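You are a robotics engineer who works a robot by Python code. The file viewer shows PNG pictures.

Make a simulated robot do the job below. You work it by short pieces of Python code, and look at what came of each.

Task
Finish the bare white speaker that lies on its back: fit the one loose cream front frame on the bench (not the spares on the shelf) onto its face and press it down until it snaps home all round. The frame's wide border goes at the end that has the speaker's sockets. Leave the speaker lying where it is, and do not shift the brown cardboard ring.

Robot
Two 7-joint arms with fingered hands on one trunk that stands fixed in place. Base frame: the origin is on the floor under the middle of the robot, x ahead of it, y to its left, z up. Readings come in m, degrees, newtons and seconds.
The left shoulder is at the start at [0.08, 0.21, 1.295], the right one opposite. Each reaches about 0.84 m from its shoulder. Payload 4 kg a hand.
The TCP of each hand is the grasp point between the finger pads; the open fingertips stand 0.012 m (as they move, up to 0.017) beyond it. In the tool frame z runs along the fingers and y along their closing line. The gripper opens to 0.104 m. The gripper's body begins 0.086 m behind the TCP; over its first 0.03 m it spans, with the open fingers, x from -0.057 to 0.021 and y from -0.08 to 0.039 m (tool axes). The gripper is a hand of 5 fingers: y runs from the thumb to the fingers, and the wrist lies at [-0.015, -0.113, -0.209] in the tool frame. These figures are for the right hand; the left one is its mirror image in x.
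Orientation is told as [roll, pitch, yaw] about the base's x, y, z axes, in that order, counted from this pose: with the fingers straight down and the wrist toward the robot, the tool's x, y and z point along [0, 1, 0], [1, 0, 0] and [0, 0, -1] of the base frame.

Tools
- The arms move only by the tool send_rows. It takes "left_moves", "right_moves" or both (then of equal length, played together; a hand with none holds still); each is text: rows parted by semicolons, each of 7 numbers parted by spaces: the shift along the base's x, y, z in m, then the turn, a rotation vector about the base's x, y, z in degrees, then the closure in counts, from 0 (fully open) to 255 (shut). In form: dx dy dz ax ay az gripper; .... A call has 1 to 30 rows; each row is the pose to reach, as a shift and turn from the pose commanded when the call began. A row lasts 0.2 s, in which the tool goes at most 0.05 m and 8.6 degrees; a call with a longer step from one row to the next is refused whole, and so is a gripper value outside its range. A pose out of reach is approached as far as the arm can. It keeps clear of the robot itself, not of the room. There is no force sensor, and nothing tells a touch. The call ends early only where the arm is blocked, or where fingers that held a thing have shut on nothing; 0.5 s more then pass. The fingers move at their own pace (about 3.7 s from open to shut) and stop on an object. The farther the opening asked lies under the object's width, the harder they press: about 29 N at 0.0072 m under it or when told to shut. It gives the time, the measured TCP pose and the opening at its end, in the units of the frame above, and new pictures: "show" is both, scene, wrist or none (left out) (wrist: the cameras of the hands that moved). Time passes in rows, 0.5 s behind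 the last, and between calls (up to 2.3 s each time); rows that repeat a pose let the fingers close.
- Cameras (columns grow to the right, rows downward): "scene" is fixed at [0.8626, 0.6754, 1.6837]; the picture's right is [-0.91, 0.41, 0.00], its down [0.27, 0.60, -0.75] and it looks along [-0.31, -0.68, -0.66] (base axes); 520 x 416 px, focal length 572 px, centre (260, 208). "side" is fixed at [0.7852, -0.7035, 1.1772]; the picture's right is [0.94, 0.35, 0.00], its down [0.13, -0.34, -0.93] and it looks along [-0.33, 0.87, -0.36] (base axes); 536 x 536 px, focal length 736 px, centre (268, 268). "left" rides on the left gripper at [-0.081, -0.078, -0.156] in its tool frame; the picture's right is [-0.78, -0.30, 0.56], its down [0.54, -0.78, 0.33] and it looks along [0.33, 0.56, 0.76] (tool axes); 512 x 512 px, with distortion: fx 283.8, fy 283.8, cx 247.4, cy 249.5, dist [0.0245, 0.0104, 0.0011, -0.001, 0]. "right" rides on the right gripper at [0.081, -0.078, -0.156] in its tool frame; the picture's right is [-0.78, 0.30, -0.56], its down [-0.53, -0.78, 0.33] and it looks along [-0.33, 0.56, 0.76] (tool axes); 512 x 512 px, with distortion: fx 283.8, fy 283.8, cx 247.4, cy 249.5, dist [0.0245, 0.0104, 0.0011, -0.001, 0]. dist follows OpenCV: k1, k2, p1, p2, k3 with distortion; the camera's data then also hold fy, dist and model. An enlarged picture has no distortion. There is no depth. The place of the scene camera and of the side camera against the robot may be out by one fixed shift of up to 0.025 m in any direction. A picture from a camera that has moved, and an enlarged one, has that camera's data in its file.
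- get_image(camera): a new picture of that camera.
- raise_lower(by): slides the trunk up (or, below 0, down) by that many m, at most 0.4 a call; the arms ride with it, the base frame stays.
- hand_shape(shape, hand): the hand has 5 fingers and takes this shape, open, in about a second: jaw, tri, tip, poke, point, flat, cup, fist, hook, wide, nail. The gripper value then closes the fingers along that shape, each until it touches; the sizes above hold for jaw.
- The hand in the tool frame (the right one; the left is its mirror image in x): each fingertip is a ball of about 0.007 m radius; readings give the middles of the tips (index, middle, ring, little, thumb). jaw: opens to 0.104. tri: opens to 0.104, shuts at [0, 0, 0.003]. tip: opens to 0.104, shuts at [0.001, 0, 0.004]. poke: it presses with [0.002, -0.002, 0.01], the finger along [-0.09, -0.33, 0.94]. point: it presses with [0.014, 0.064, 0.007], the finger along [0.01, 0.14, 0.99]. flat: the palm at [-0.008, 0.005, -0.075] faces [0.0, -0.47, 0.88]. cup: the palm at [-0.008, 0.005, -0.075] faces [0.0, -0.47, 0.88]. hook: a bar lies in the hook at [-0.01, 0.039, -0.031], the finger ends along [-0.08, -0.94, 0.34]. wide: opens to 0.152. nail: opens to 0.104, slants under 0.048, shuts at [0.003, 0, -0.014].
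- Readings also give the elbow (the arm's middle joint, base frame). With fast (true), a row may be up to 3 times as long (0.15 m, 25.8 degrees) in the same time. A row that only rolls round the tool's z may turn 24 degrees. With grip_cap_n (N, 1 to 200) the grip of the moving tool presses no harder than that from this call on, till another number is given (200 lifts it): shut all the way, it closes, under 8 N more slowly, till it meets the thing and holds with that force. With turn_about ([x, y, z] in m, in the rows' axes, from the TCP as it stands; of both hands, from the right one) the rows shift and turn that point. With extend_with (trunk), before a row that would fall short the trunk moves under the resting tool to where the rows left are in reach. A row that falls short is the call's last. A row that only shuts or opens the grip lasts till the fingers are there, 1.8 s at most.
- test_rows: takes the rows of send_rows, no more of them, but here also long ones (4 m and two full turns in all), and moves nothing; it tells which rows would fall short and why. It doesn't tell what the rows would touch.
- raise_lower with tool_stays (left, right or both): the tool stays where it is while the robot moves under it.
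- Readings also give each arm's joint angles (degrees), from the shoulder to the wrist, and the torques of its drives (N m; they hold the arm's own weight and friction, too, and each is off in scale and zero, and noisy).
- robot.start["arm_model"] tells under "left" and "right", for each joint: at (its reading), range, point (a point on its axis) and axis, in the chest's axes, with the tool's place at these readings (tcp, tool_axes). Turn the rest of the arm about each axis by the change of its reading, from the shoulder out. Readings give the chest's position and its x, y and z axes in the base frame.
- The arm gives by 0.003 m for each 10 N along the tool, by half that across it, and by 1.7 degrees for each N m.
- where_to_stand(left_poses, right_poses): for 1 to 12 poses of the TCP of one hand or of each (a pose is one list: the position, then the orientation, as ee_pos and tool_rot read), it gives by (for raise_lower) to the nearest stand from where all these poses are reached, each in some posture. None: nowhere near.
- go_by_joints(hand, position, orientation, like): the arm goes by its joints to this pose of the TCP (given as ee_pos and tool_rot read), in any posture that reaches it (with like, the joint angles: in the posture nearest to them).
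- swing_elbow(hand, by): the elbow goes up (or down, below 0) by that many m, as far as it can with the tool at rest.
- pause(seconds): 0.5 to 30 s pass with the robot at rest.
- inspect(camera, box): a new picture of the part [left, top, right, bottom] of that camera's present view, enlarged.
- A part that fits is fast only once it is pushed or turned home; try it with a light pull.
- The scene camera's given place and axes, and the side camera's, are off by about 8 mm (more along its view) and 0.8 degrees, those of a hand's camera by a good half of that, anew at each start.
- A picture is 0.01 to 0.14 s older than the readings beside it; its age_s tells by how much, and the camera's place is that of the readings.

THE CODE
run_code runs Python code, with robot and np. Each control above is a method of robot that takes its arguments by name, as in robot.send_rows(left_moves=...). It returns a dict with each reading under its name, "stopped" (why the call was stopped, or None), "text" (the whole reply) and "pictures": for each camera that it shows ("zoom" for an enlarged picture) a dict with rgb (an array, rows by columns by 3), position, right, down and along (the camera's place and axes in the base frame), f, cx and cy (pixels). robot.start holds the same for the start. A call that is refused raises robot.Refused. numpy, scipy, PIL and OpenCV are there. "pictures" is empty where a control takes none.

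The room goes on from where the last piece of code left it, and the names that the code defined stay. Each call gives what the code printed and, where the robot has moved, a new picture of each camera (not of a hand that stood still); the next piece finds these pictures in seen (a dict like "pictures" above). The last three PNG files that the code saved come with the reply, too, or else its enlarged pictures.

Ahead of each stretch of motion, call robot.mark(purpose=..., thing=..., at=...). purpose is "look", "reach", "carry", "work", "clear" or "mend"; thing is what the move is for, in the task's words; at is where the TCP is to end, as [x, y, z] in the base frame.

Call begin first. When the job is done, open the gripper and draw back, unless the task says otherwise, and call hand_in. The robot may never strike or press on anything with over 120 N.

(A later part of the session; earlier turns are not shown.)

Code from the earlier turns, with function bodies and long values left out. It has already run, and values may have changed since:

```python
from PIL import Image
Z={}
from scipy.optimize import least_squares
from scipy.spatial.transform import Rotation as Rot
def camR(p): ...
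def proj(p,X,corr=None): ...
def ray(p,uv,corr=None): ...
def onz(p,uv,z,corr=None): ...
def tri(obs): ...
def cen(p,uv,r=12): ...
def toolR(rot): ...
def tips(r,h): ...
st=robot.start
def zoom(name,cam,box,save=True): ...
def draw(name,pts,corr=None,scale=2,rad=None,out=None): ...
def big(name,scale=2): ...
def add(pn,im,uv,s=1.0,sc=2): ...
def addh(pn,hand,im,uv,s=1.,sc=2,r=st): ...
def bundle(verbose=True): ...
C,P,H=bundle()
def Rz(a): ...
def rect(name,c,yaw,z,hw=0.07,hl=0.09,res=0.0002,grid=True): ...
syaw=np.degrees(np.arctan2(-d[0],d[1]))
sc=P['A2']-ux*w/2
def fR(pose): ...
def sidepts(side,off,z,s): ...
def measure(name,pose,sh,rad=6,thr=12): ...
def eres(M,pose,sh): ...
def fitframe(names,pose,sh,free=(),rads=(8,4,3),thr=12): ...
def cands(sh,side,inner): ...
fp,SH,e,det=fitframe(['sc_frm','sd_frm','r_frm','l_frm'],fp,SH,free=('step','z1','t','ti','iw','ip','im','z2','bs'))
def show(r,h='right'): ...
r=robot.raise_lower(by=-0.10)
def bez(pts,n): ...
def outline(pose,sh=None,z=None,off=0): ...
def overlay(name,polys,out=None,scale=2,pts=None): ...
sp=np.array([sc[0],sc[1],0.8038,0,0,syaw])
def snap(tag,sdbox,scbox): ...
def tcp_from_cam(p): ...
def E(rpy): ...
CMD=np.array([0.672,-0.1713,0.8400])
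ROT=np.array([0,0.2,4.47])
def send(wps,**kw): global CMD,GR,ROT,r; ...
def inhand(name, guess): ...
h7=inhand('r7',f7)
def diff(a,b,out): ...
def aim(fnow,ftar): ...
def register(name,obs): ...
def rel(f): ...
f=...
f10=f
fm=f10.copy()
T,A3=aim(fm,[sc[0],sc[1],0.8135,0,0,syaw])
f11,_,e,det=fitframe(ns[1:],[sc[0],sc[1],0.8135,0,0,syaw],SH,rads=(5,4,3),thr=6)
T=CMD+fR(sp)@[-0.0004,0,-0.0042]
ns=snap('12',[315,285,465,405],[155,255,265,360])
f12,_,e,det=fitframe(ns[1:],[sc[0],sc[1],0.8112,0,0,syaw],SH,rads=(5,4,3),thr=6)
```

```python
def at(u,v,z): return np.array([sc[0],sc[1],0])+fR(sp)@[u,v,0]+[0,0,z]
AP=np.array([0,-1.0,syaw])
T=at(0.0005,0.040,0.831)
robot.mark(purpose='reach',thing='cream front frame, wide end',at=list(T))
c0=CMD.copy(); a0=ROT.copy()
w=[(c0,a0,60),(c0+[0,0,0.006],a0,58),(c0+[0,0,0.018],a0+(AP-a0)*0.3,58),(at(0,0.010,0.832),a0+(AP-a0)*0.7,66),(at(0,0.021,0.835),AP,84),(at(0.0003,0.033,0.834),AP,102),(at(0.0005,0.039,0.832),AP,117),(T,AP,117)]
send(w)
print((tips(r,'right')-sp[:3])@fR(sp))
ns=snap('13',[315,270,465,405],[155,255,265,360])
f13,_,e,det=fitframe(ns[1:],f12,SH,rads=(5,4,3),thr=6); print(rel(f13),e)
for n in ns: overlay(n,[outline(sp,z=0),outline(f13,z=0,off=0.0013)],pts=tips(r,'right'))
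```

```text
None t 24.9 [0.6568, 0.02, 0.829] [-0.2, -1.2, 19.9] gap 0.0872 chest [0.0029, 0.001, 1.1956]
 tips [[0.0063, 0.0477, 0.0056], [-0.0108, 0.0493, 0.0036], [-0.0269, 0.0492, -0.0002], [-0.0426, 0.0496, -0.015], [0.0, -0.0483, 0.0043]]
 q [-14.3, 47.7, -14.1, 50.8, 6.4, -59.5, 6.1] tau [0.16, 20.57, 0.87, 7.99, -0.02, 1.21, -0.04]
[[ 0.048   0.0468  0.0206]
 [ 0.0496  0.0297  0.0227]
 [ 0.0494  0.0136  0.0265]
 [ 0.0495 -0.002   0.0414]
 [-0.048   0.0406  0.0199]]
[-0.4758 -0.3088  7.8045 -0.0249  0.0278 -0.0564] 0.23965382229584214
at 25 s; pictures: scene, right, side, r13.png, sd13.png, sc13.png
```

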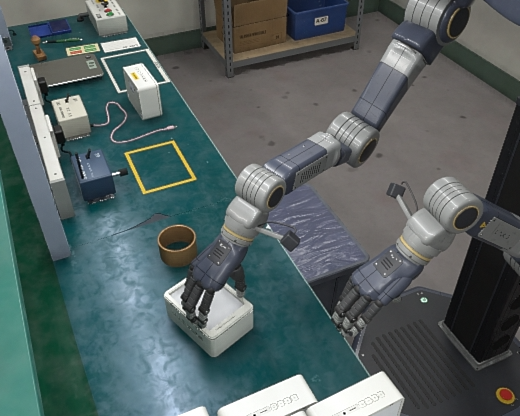

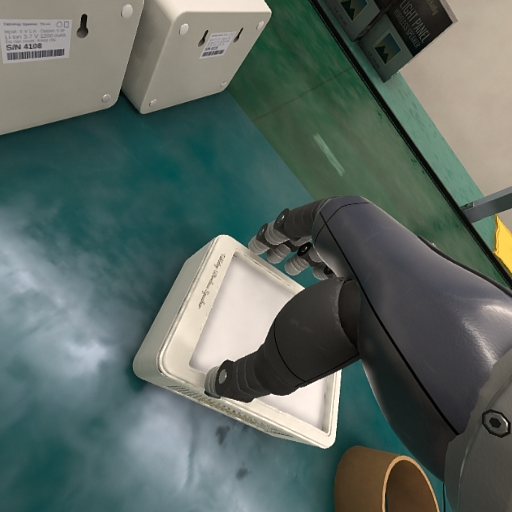

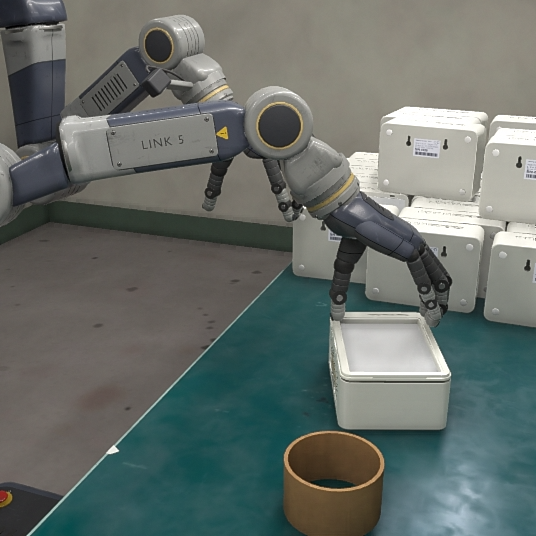

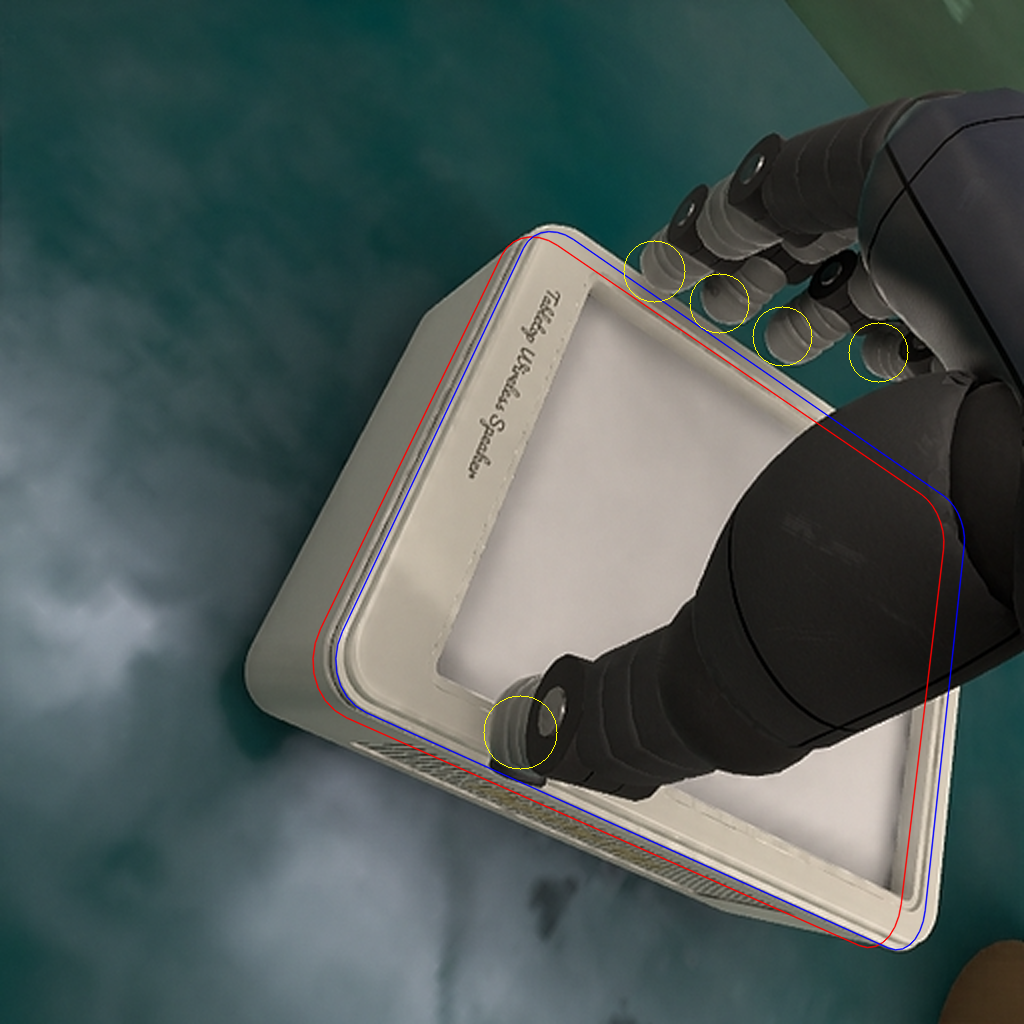

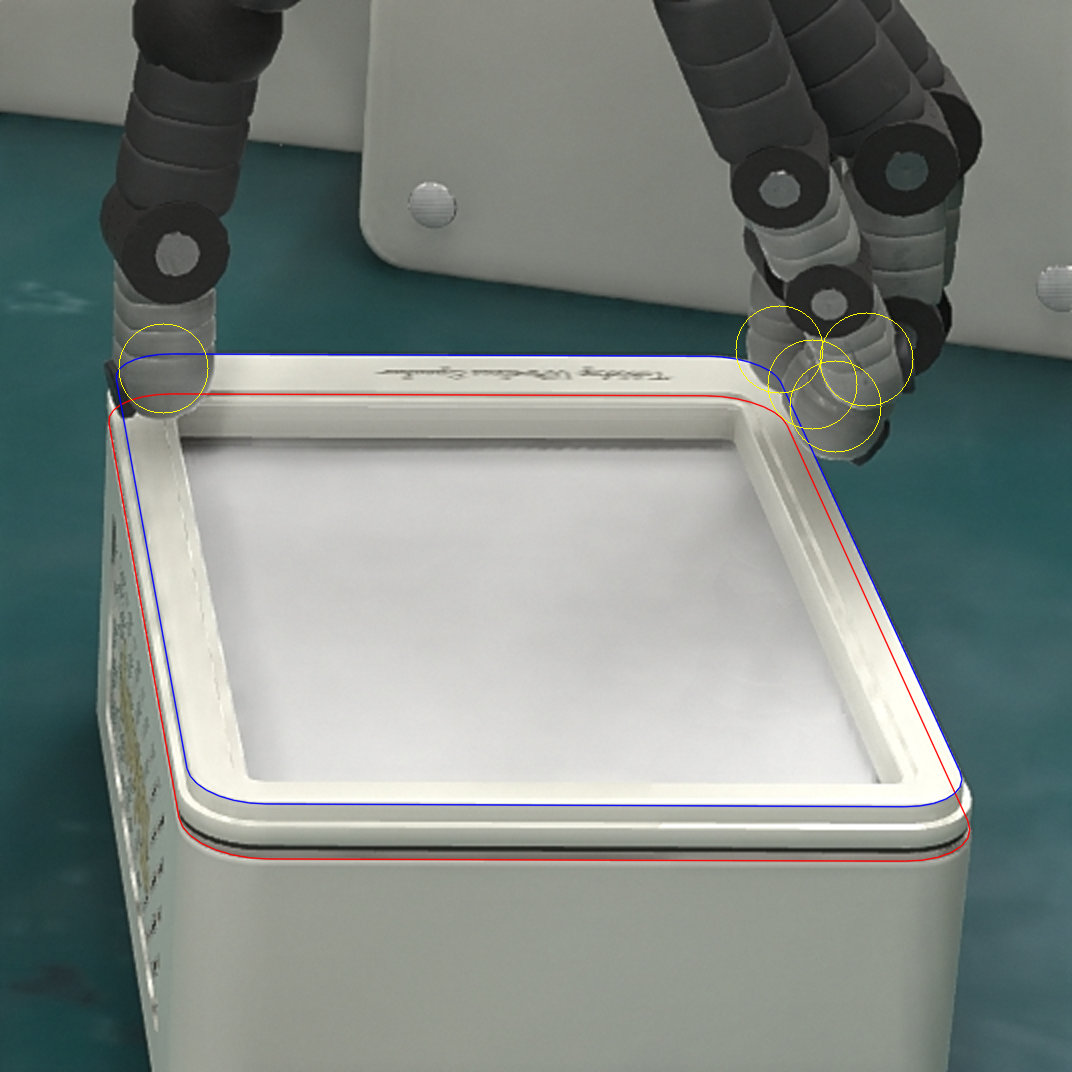

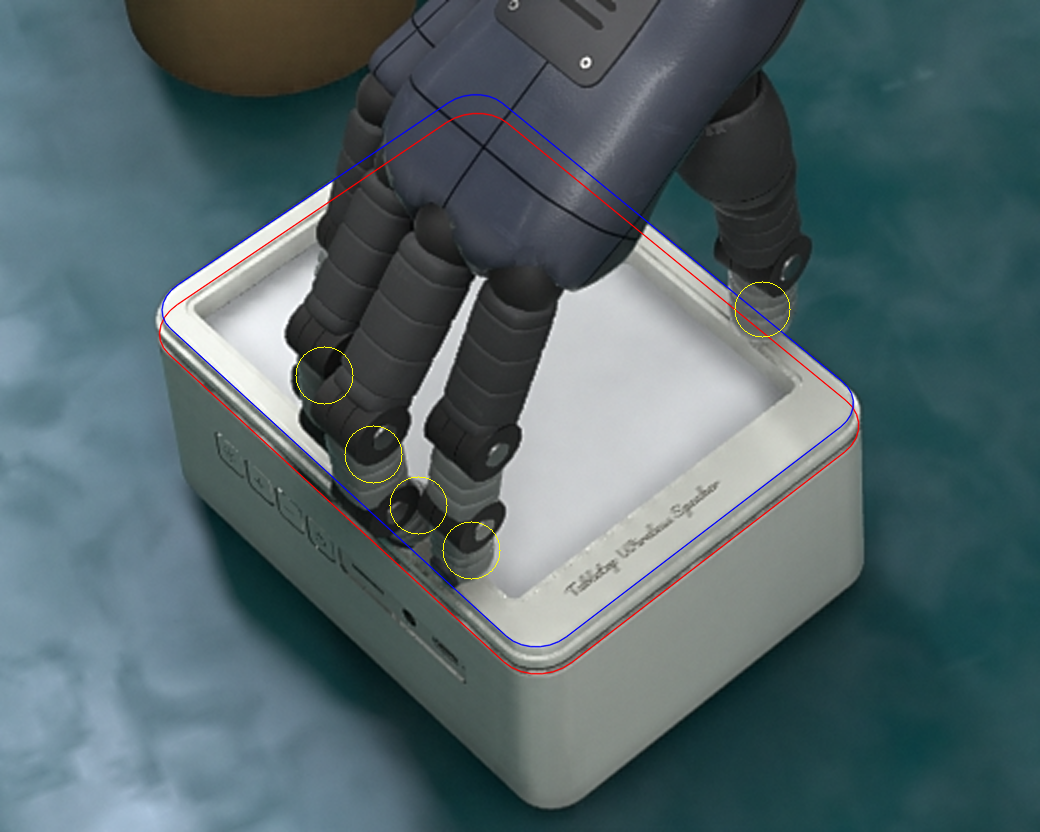

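```python
AM=st['arm_model']['right']
def jac(r):
    q=np.radians(np.array(r['right_joint angles'])-AM['at']); pts=np.array(AM['point']+[AM['tcp']],float); ax=np.array(AM['axis'],float)
    for i in range(7):
        Rr=Rot.from_rotvec(ax[i]*q[i]); pts[i+1:]=Rr.apply(pts[i+1:]-pts[i])+pts[i]
        if i<6: ax[i+1:]=Rr.apply(ax[i+1:])
    return np.vstack([np.cross(ax,pts[7]-pts[:7]).T,ax.T])
TAU0=np.array(r['right_joint torques'])
def force(r):
    J=jac(r); d=np.array(r['right_joint torques'])-TAU0
    return np.linalg.lstsq(J[:3].T,d,rcond=None)[0], (J[2]@d)/(J[2]@J[2])
AP=np.array([0,-0.3,syaw])
T=at(-0.0003,0.040,0.8135)
robot.mark(purpose='work',thing='cream front frame, wide end',at=list(T))
send([(at(-0.0003,0.040,z),AP,117) for z in (0.828,0.825,0.822,0.819,0.816,0.8135)],grip_cap_n=200)
print(force(r)); print((tips(r,'right')-sp[:3])@fR(sp))
ns=snap('14',[315,270,465,405],[155,255,265,360])
f14,_,e,det=fitframe(ns[1:],f13,SH,rads=(6,4,3),thr=6); print(rel(f14),e)
for n in ns: big(n)
```

```text
None t 26.6 [0.658, 0.0203, 0.8225] [-0.2, -0.9, 19.9] gap 0.084 chest [0.0005, 0.0002, 1.1957]
 tips [[0.0069, 0.0483, 0.0037], [-0.0109, 0.0471, 0.0029], [-0.0269, 0.0492, -0.0002], [-0.0426, 0.0496, -0.015], [0.0003, -0.0514, 0.0025]]
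 q [-14.6, 48.2, -14.0, 48.4, 6.5, -57.9, 6.0] tau [0.42, 10.67, 0.15, 0.9, -0.2, -0.89, -0.19]
(array([  0.5954,  -0.3879, -16.6928]), np.float64(-16.46397182858908))
[[ 0.0498  0.0473  0.0157]
 [ 0.0486  0.0295  0.0166]
 [ 0.0506  0.0135  0.0198]
 [ 0.0508 -0.0022  0.0346]
 [-0.0499  0.0408  0.0154]]
[-0.1884 -0.0661  6.611  -0.0431 -0.0408 -0.1552] 0.4416717255116335
at 27 s; pictures: scene, right, side, r14_b.png, sd14_b.png, sc14_b.png
```

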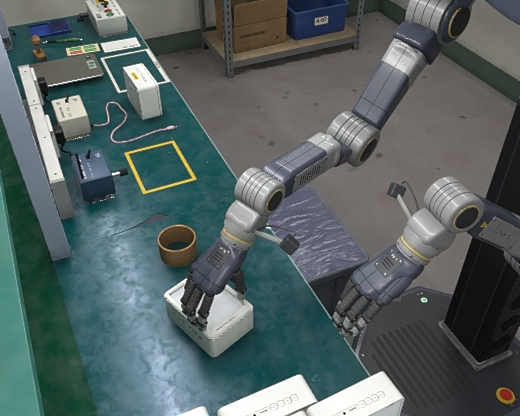

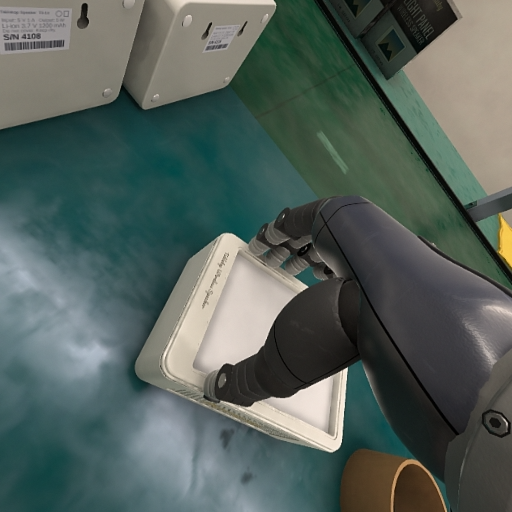

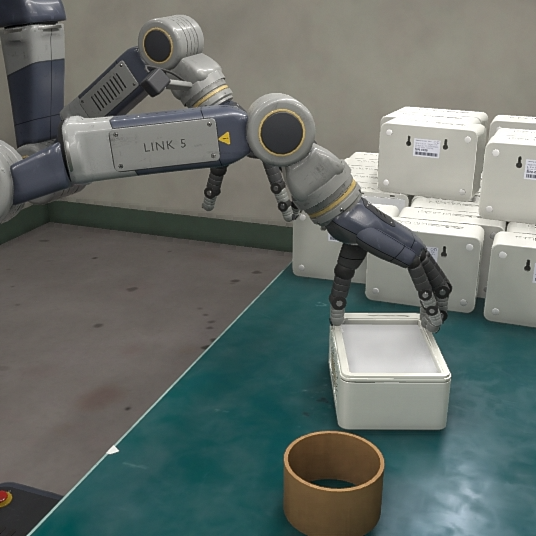

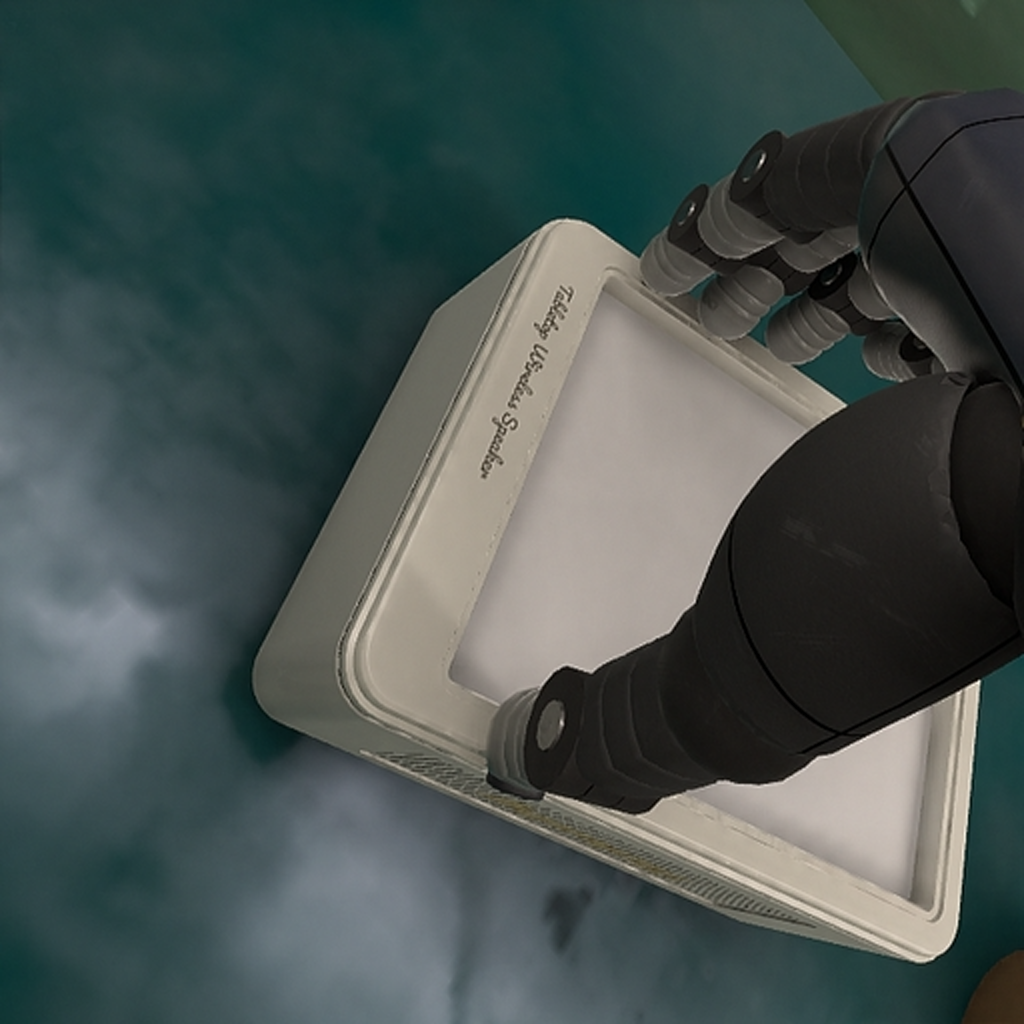

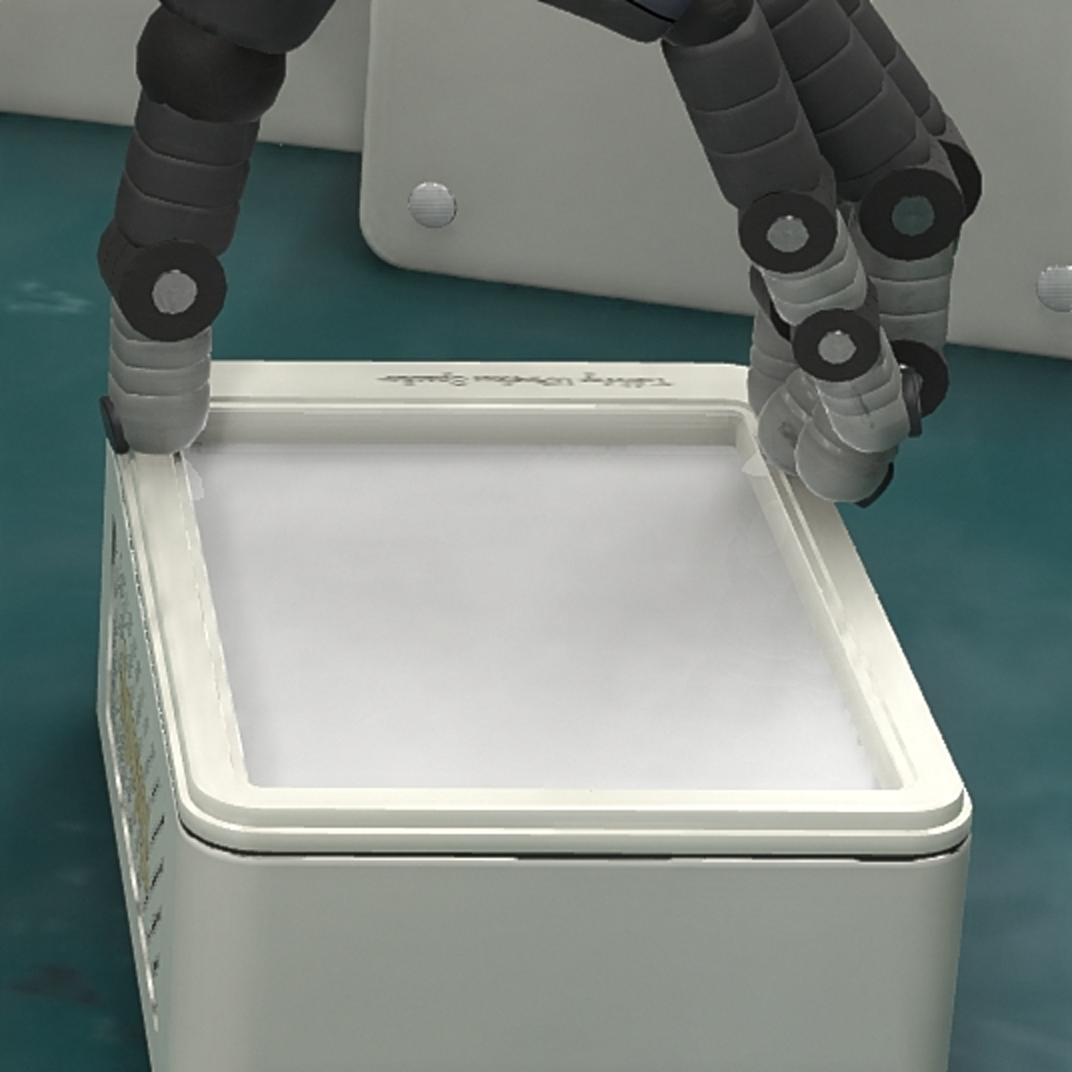

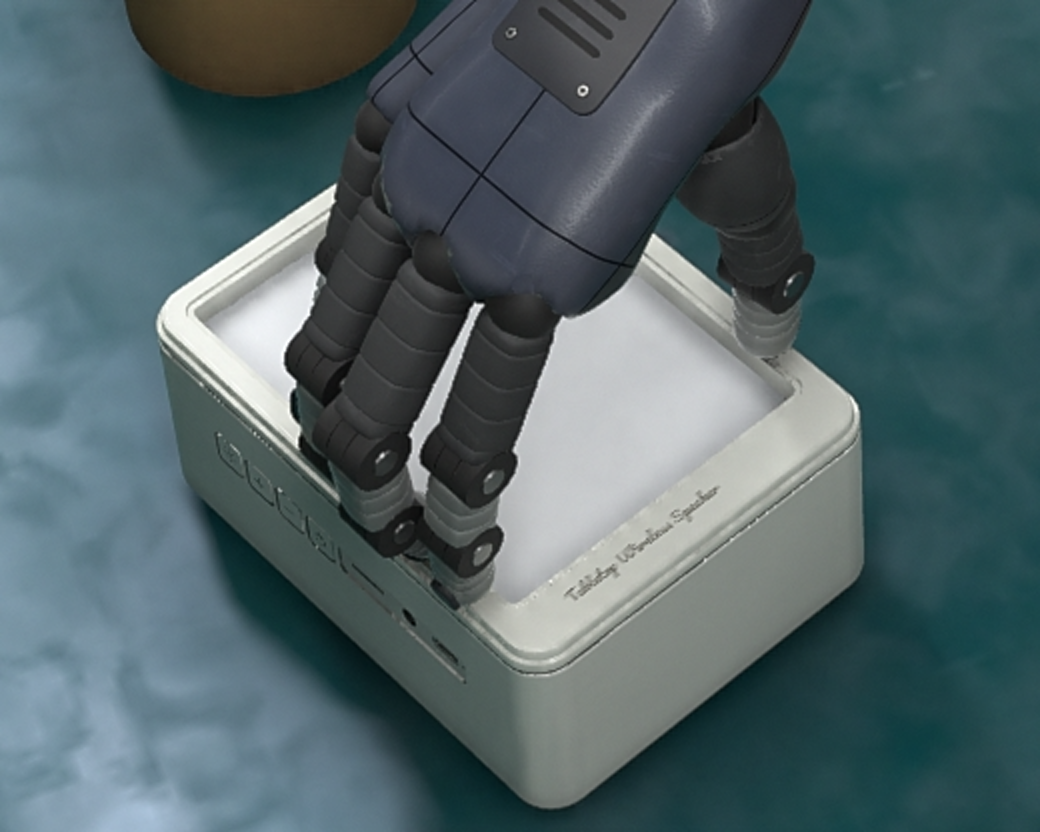

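```python
def seams(tag):
    zoom('sA'+tag,'side',[325,345,395,415],False); zoom('sB'+tag,'side',[390,345,460,415],False); zoom('sC'+tag,'scene',[195,300,265,356],False); zoom('sD'+tag,'side',[335,285,425,375],False)
seams('14')
T=at(-0.0003,0.040,0.803)
robot.mark(purpose='work',thing='cream front frame, wide end',at=list(at(-0.0003,0.040,0.821)))
send([(at(-0.0003,0.040,z),AP,117) for z in (0.810,0.8065,0.803)])
print(force(r)); print((tips(r,'right')-sp[:3])@fR(sp))
ns=snap('15',[315,270,465,405],[155,255,265,360]); seams('15')
f15,_,e,det=fitframe(ns[1:],f14,SH,rads=(6,4,3),thr=6); print(rel(f15),e)
for n in ns: big(n)
```

```text
None t 27.7 [0.6596, 0.022, 0.8219] [-0.1, -1.1, 19.9] gap 0.0814 chest [-0.0018, -0.0001, 1.1956]
 tips [[0.0059, 0.0444, 0.0037], [-0.0112, 0.045, 0.0031], [-0.0269, 0.0492, -0.0002], [-0.0426, 0.0496, -0.015], [-0.0006, -0.0519, 0.0027]]
 q [-14.8, 48.8, -13.9, 47.0, 6.7, -56.9, 6.0] tau [-0.2, -0.33, -0.75, -4.56, -0.24, -1.86, -0.23]
(array([  1.3345,   1.1978, -33.5013]), np.float64(-32.5587610097414))
[[ 0.048   0.0473  0.0152]
 [ 0.0486  0.0302  0.0159]
 [ 0.0527  0.0145  0.0193]
 [ 0.0528 -0.0011  0.0341]
 [-0.0483  0.0409  0.0144]]
[-0.1681 -0.0412  6.5953 -0.0623 -0.0156 -0.1518] 0.4286960582879671
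at 28 s; pictures: scene, side, r15_b.png, sd15_b.png, sc15_b.png
```

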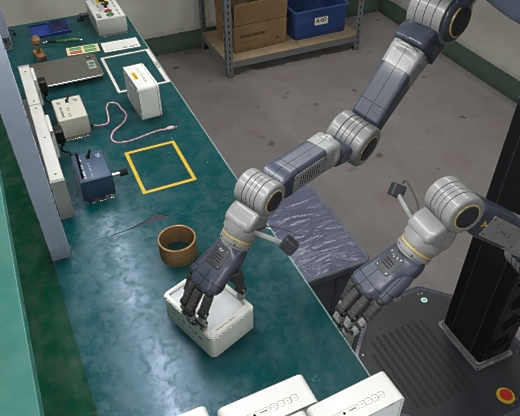

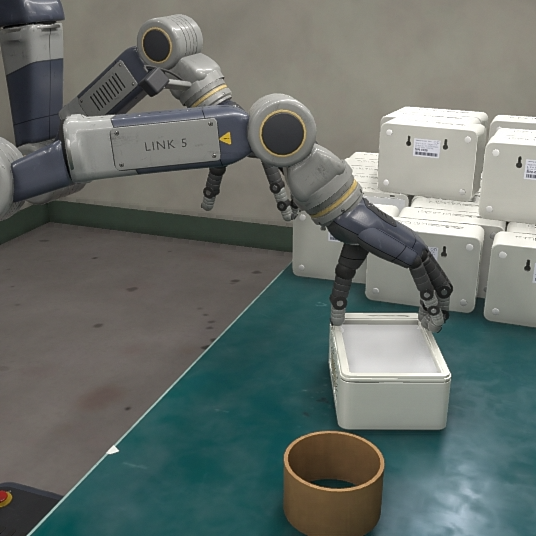

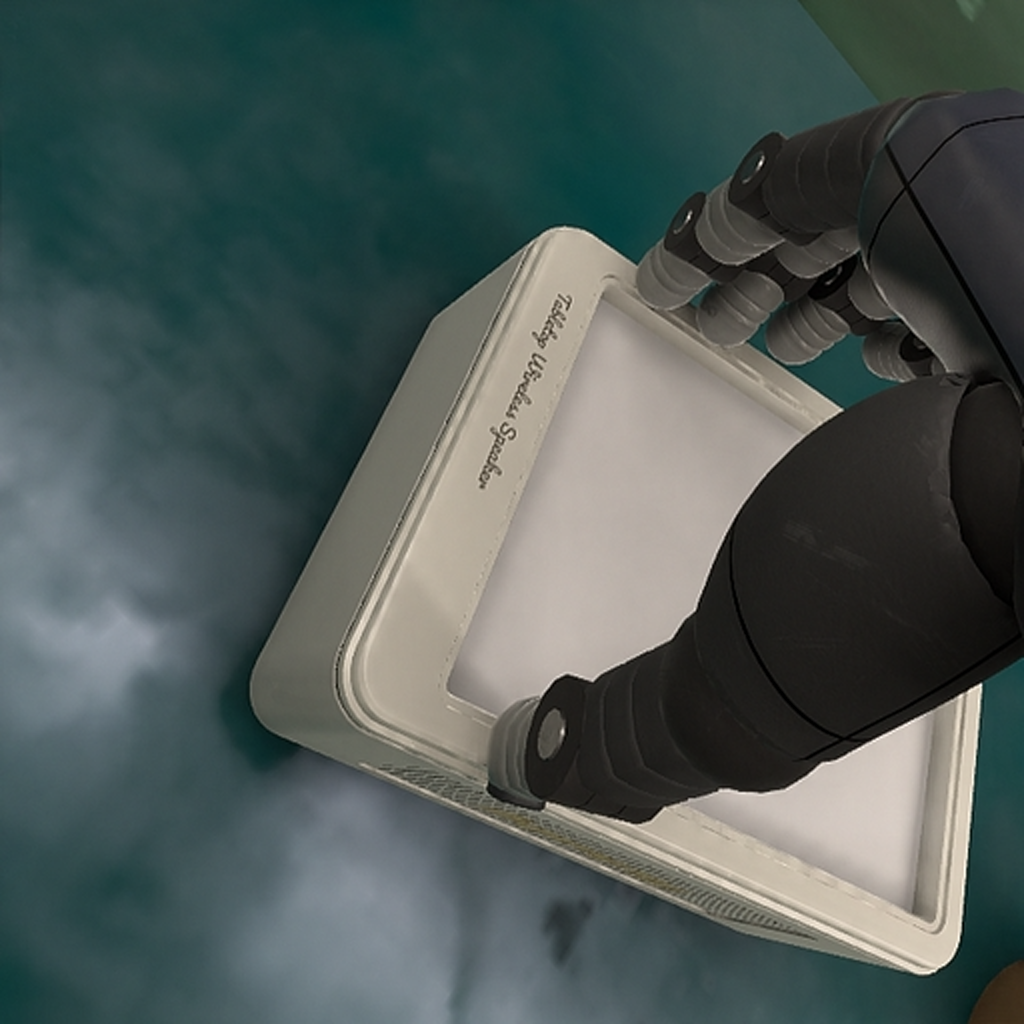

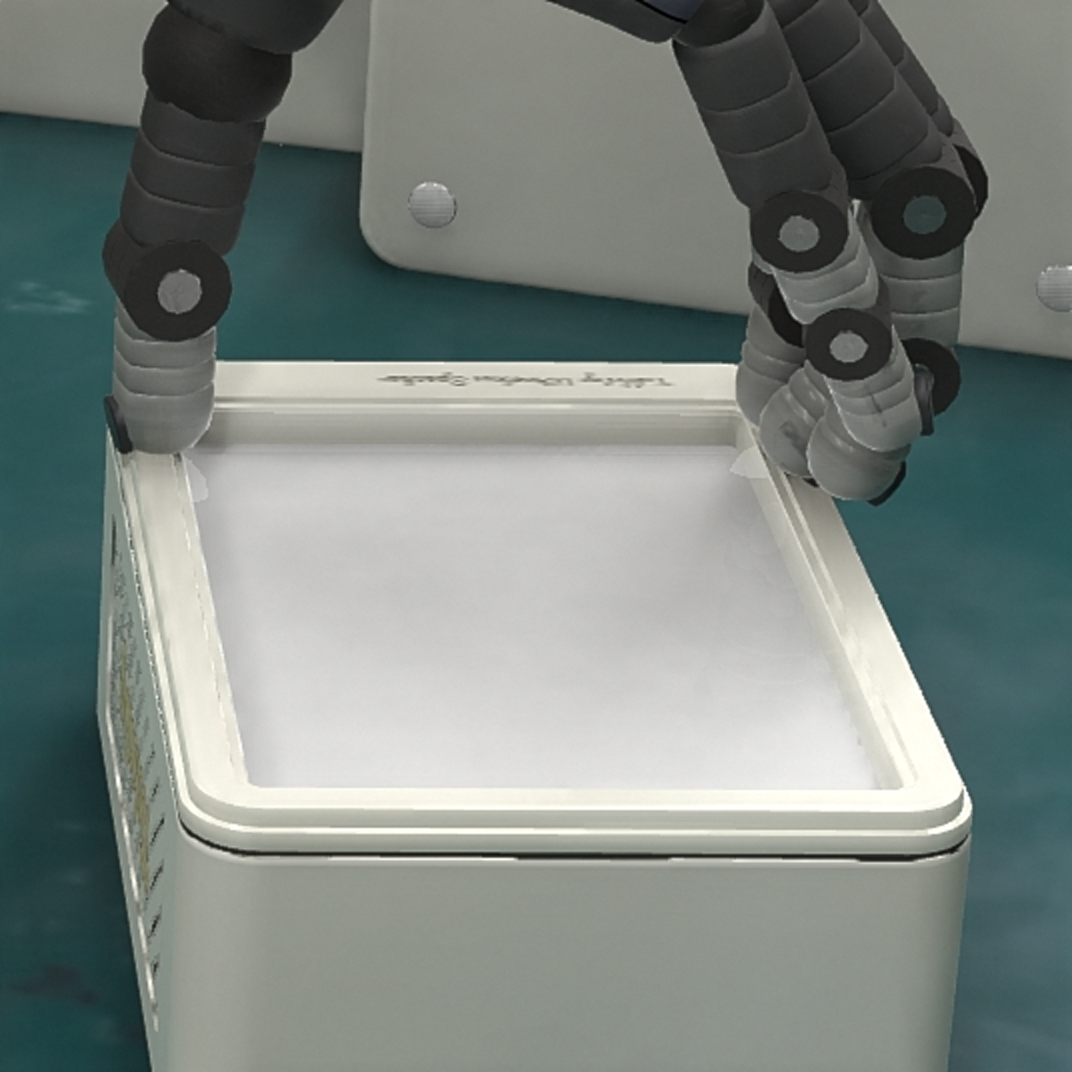

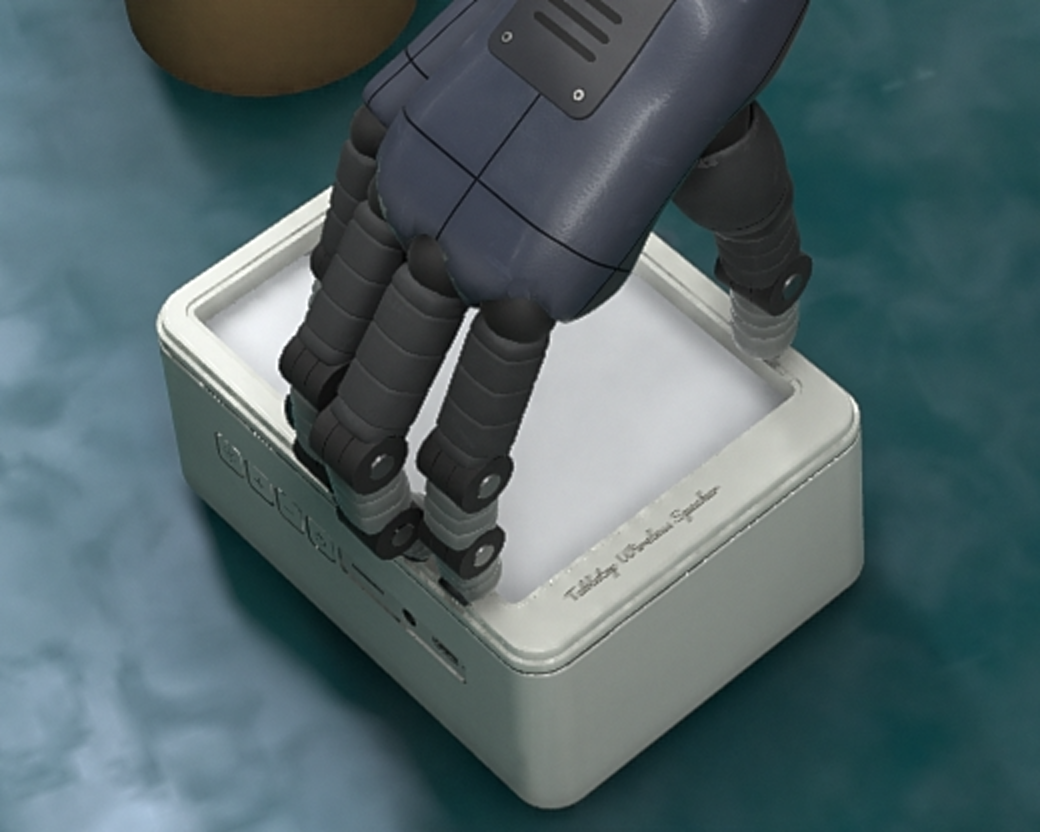

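```python
robot.mark(purpose='work',thing='cream front frame, narrow end',at=list(at(-0.0003,-0.040,0.821)))
u=-0.0006
send([(at(u,v,z),AP,117) for v,z in ((0.04,0.812),(0.04,0.824),(0.038,0.832),(0.018,0.835),(-0.012,0.835),(-0.034,0.833),(-0.04,0.830))])
TAU0=np.array(r['right_joint torques']); print((tips(r,'right')-sp[:3])@fR(sp))
ns=snap('16',[315,270,465,405],[155,255,265,360]); seams('16')
f16,_,e,det=fitframe(ns[1:],f15,SH,rads=(6,4,3),thr=6); print(rel(f16),e)
tt=(tips(r,'right')-sp[:3])@fR(sp)
if np.abs(rel(f16)[:2]).max()<1 and abs(tt[0,0]-0.0485)<0.003 and abs(tt[4,0]+0.0485)<0.003:
    send([(at(u,-0.04,z),AP,117) for z in (0.826,0.822,0.817,0.812,0.807,0.802)])
    print(force(r)); print((tips(r,'right')-sp[:3])@fR(sp))
    ns=snap('17',[315,270,465,405],[155,255,265,360]); seams('17')
    f17,_,e,det=fitframe(ns[1:],f16,SH,rads=(6,4,3),thr=6); print(rel(f17),e)
    big('sd16');big('sd17');big('sc17')
else:
    for n in ns: big(n)
```

```text
None t 29.5 [0.6824, -0.0576, 0.8283] [-0.1, -0.2, 20.0] gap 0.083 chest [0.0024, 0.0005, 1.1956]
 tips [[0.0064, 0.048, 0.0045], [-0.0112, 0.0481, 0.0044], [-0.0269, 0.0492, -0.0002], [-0.0426, 0.0496, -0.015], [-0.0002, -0.0495, 0.0034]]
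 q [-6.5, 49.0, -11.5, 48.6, 12.0, -59.6, -5.6] tau [0.11, 21.06, 0.77, 7.91, 0.0, 1.29, 0.06]
[[ 0.0458 -0.0347  0.0202]
 [ 0.0459 -0.0523  0.0203]
 [ 0.047  -0.068   0.0249]
 [ 0.0474 -0.0837  0.0397]
 [-0.0517 -0.0414  0.0209]]
[ 0.0571 -0.0235  6.6036 -0.0356  0.0003 -0.2372] 0.4038924234882937
at 30 s; pictures: scene, right, side, r16_b.png, sd16_b.png, sc16_b.png
```

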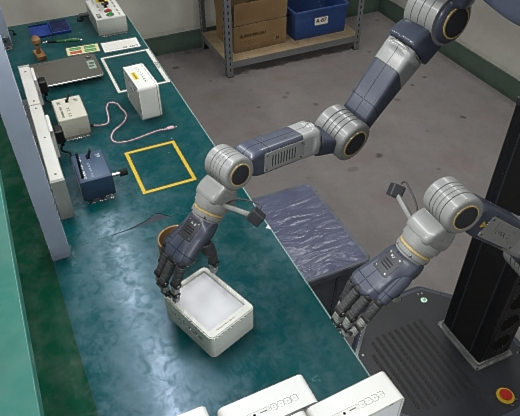

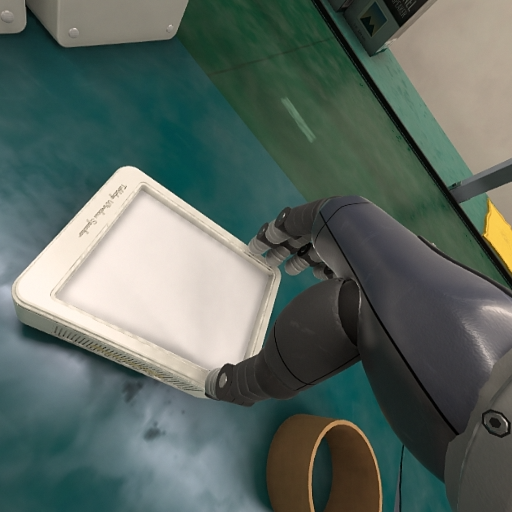

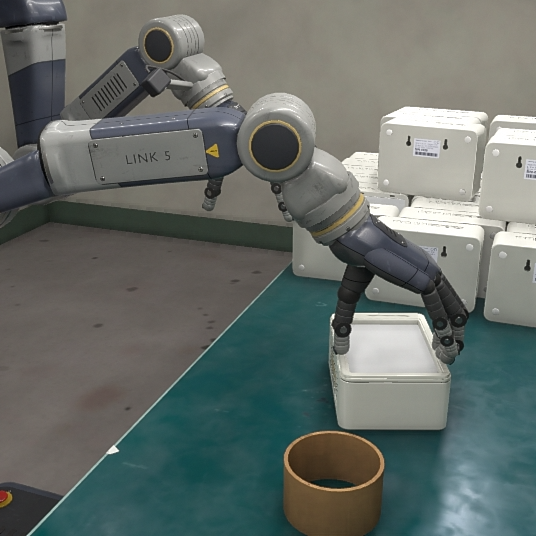

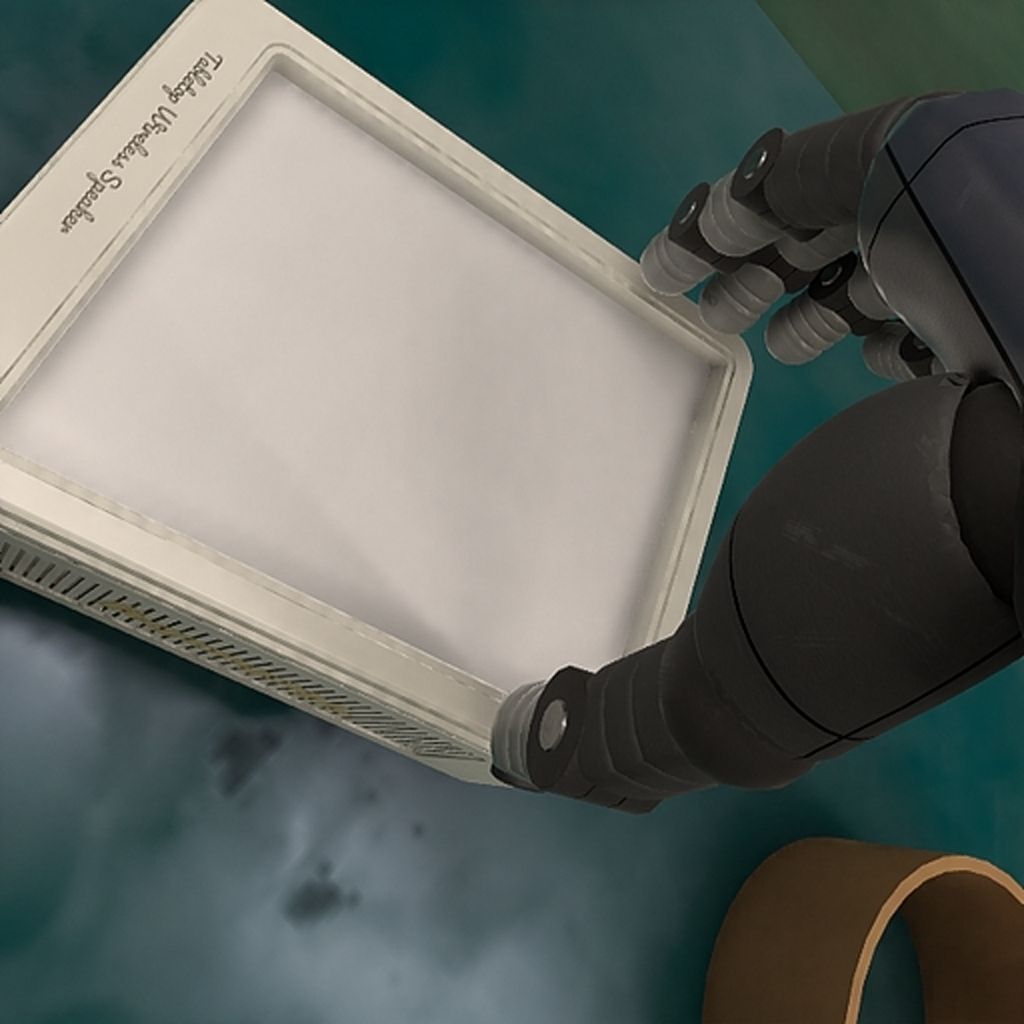

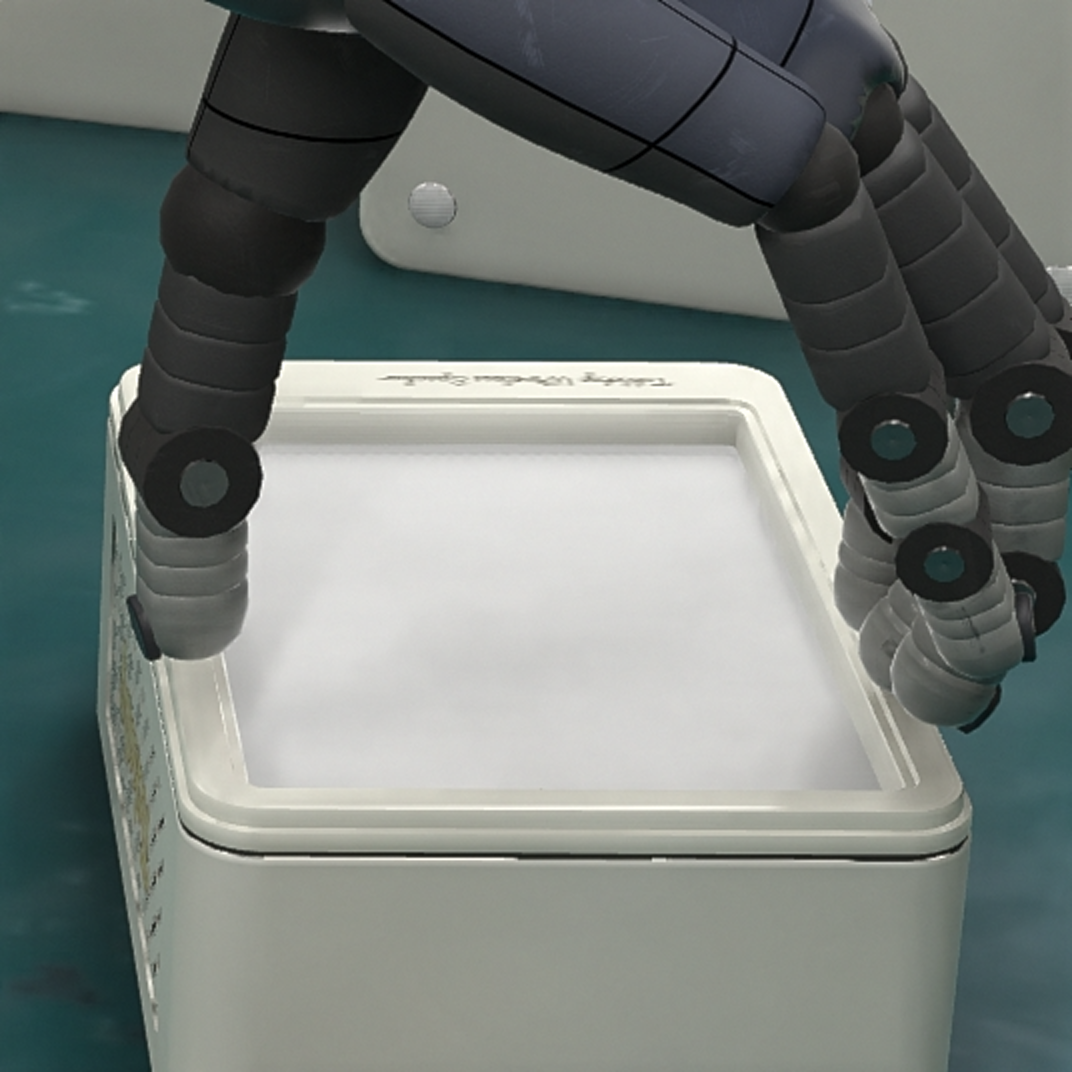

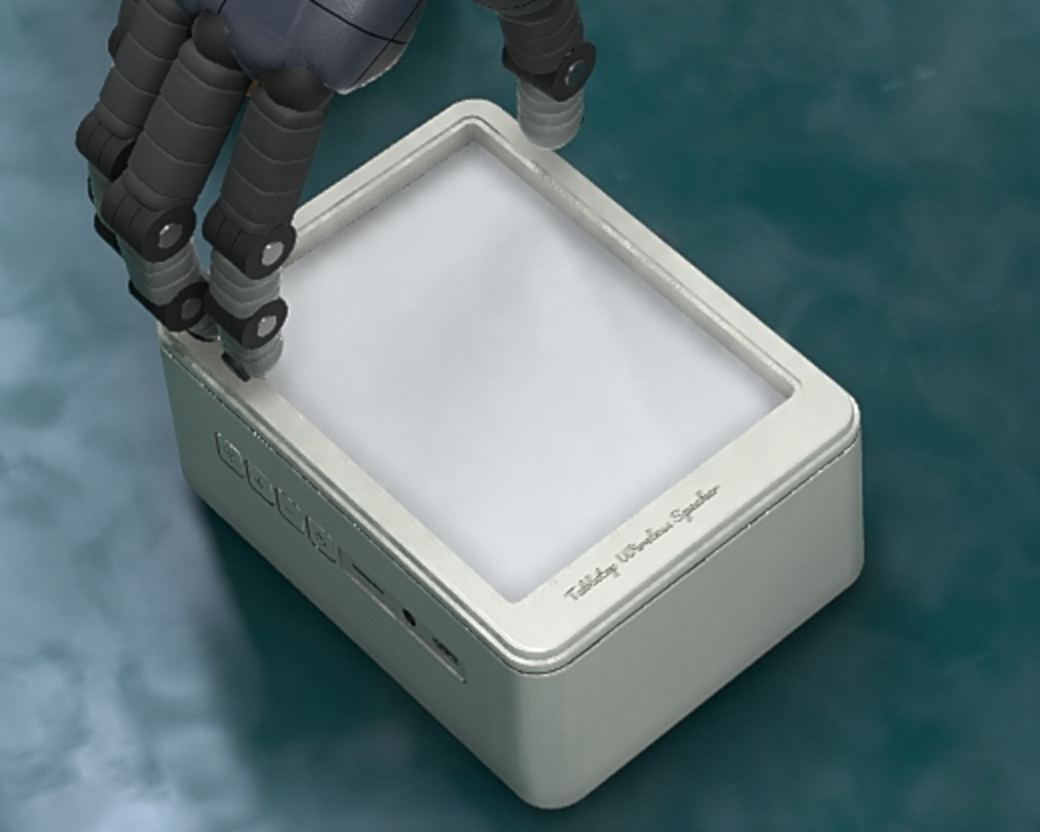

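```python
u=0.0003
robot.mark(purpose='work',thing='cream front frame, narrow end',at=list(at(u,-0.040,0.821)))
send([(at(uu,-0.04,z),AP,117) for uu,z in ((u,0.826),(u,0.822),(0,0.817),(-0.0003,0.812),(-0.0006,0.807),(-0.001,0.802))])
print(force(r)); print((tips(r,'right')-sp[:3])@fR(sp))
ns=snap('17',[315,270,465,405],[155,255,265,360]); seams('17')
f17,_,e,det=fitframe(ns[1:],f16,SH,rads=(6,4,3),thr=6); print(rel(f17),e)
big('sd17');big('sc17')
Image.fromarray(np.vstack([np.hstack([Z['sA'+t]['rgb'],Z['sB'+t]['rgb']]) for t in('16','17')])).save('a.png')
```

```text
None t 31.2 [0.6875, -0.0553, 0.8208] [-0.5, -1.9, 19.8] gap 0.0812 chest [-0.0009, 0.0011, 1.1959]
 tips [[0.0064, 0.048, 0.0045], [-0.0116, 0.0465, 0.0033], [-0.0269, 0.0492, -0.0002], [-0.0426, 0.0496, -0.015], [-0.0006, -0.051, 0.0024]]
 q [-6.8, 48.9, -11.4, 45.9, 11.9, -55.5, -5.9] tau [-0.15, -0.23, -0.83, -4.24, -0.4, -2.11, -0.15]
(array([ -2.0336,   0.1274, -31.5426]), np.float64(-32.64004448056523))
[[ 0.0515 -0.0345  0.014 ]
 [ 0.0499 -0.0525  0.0153]
 [ 0.0525 -0.0677  0.0191]
 [ 0.0523 -0.0833  0.034 ]
 [-0.0475 -0.0412  0.0129]]
[ 0.1666 -0.0123  6.5933  0.0247  0.1484 -0.0678] 0.3123025077907857
at 31 s; pictures: scene, right, side, sd17_b.png, sc17_b.png, a.png
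```

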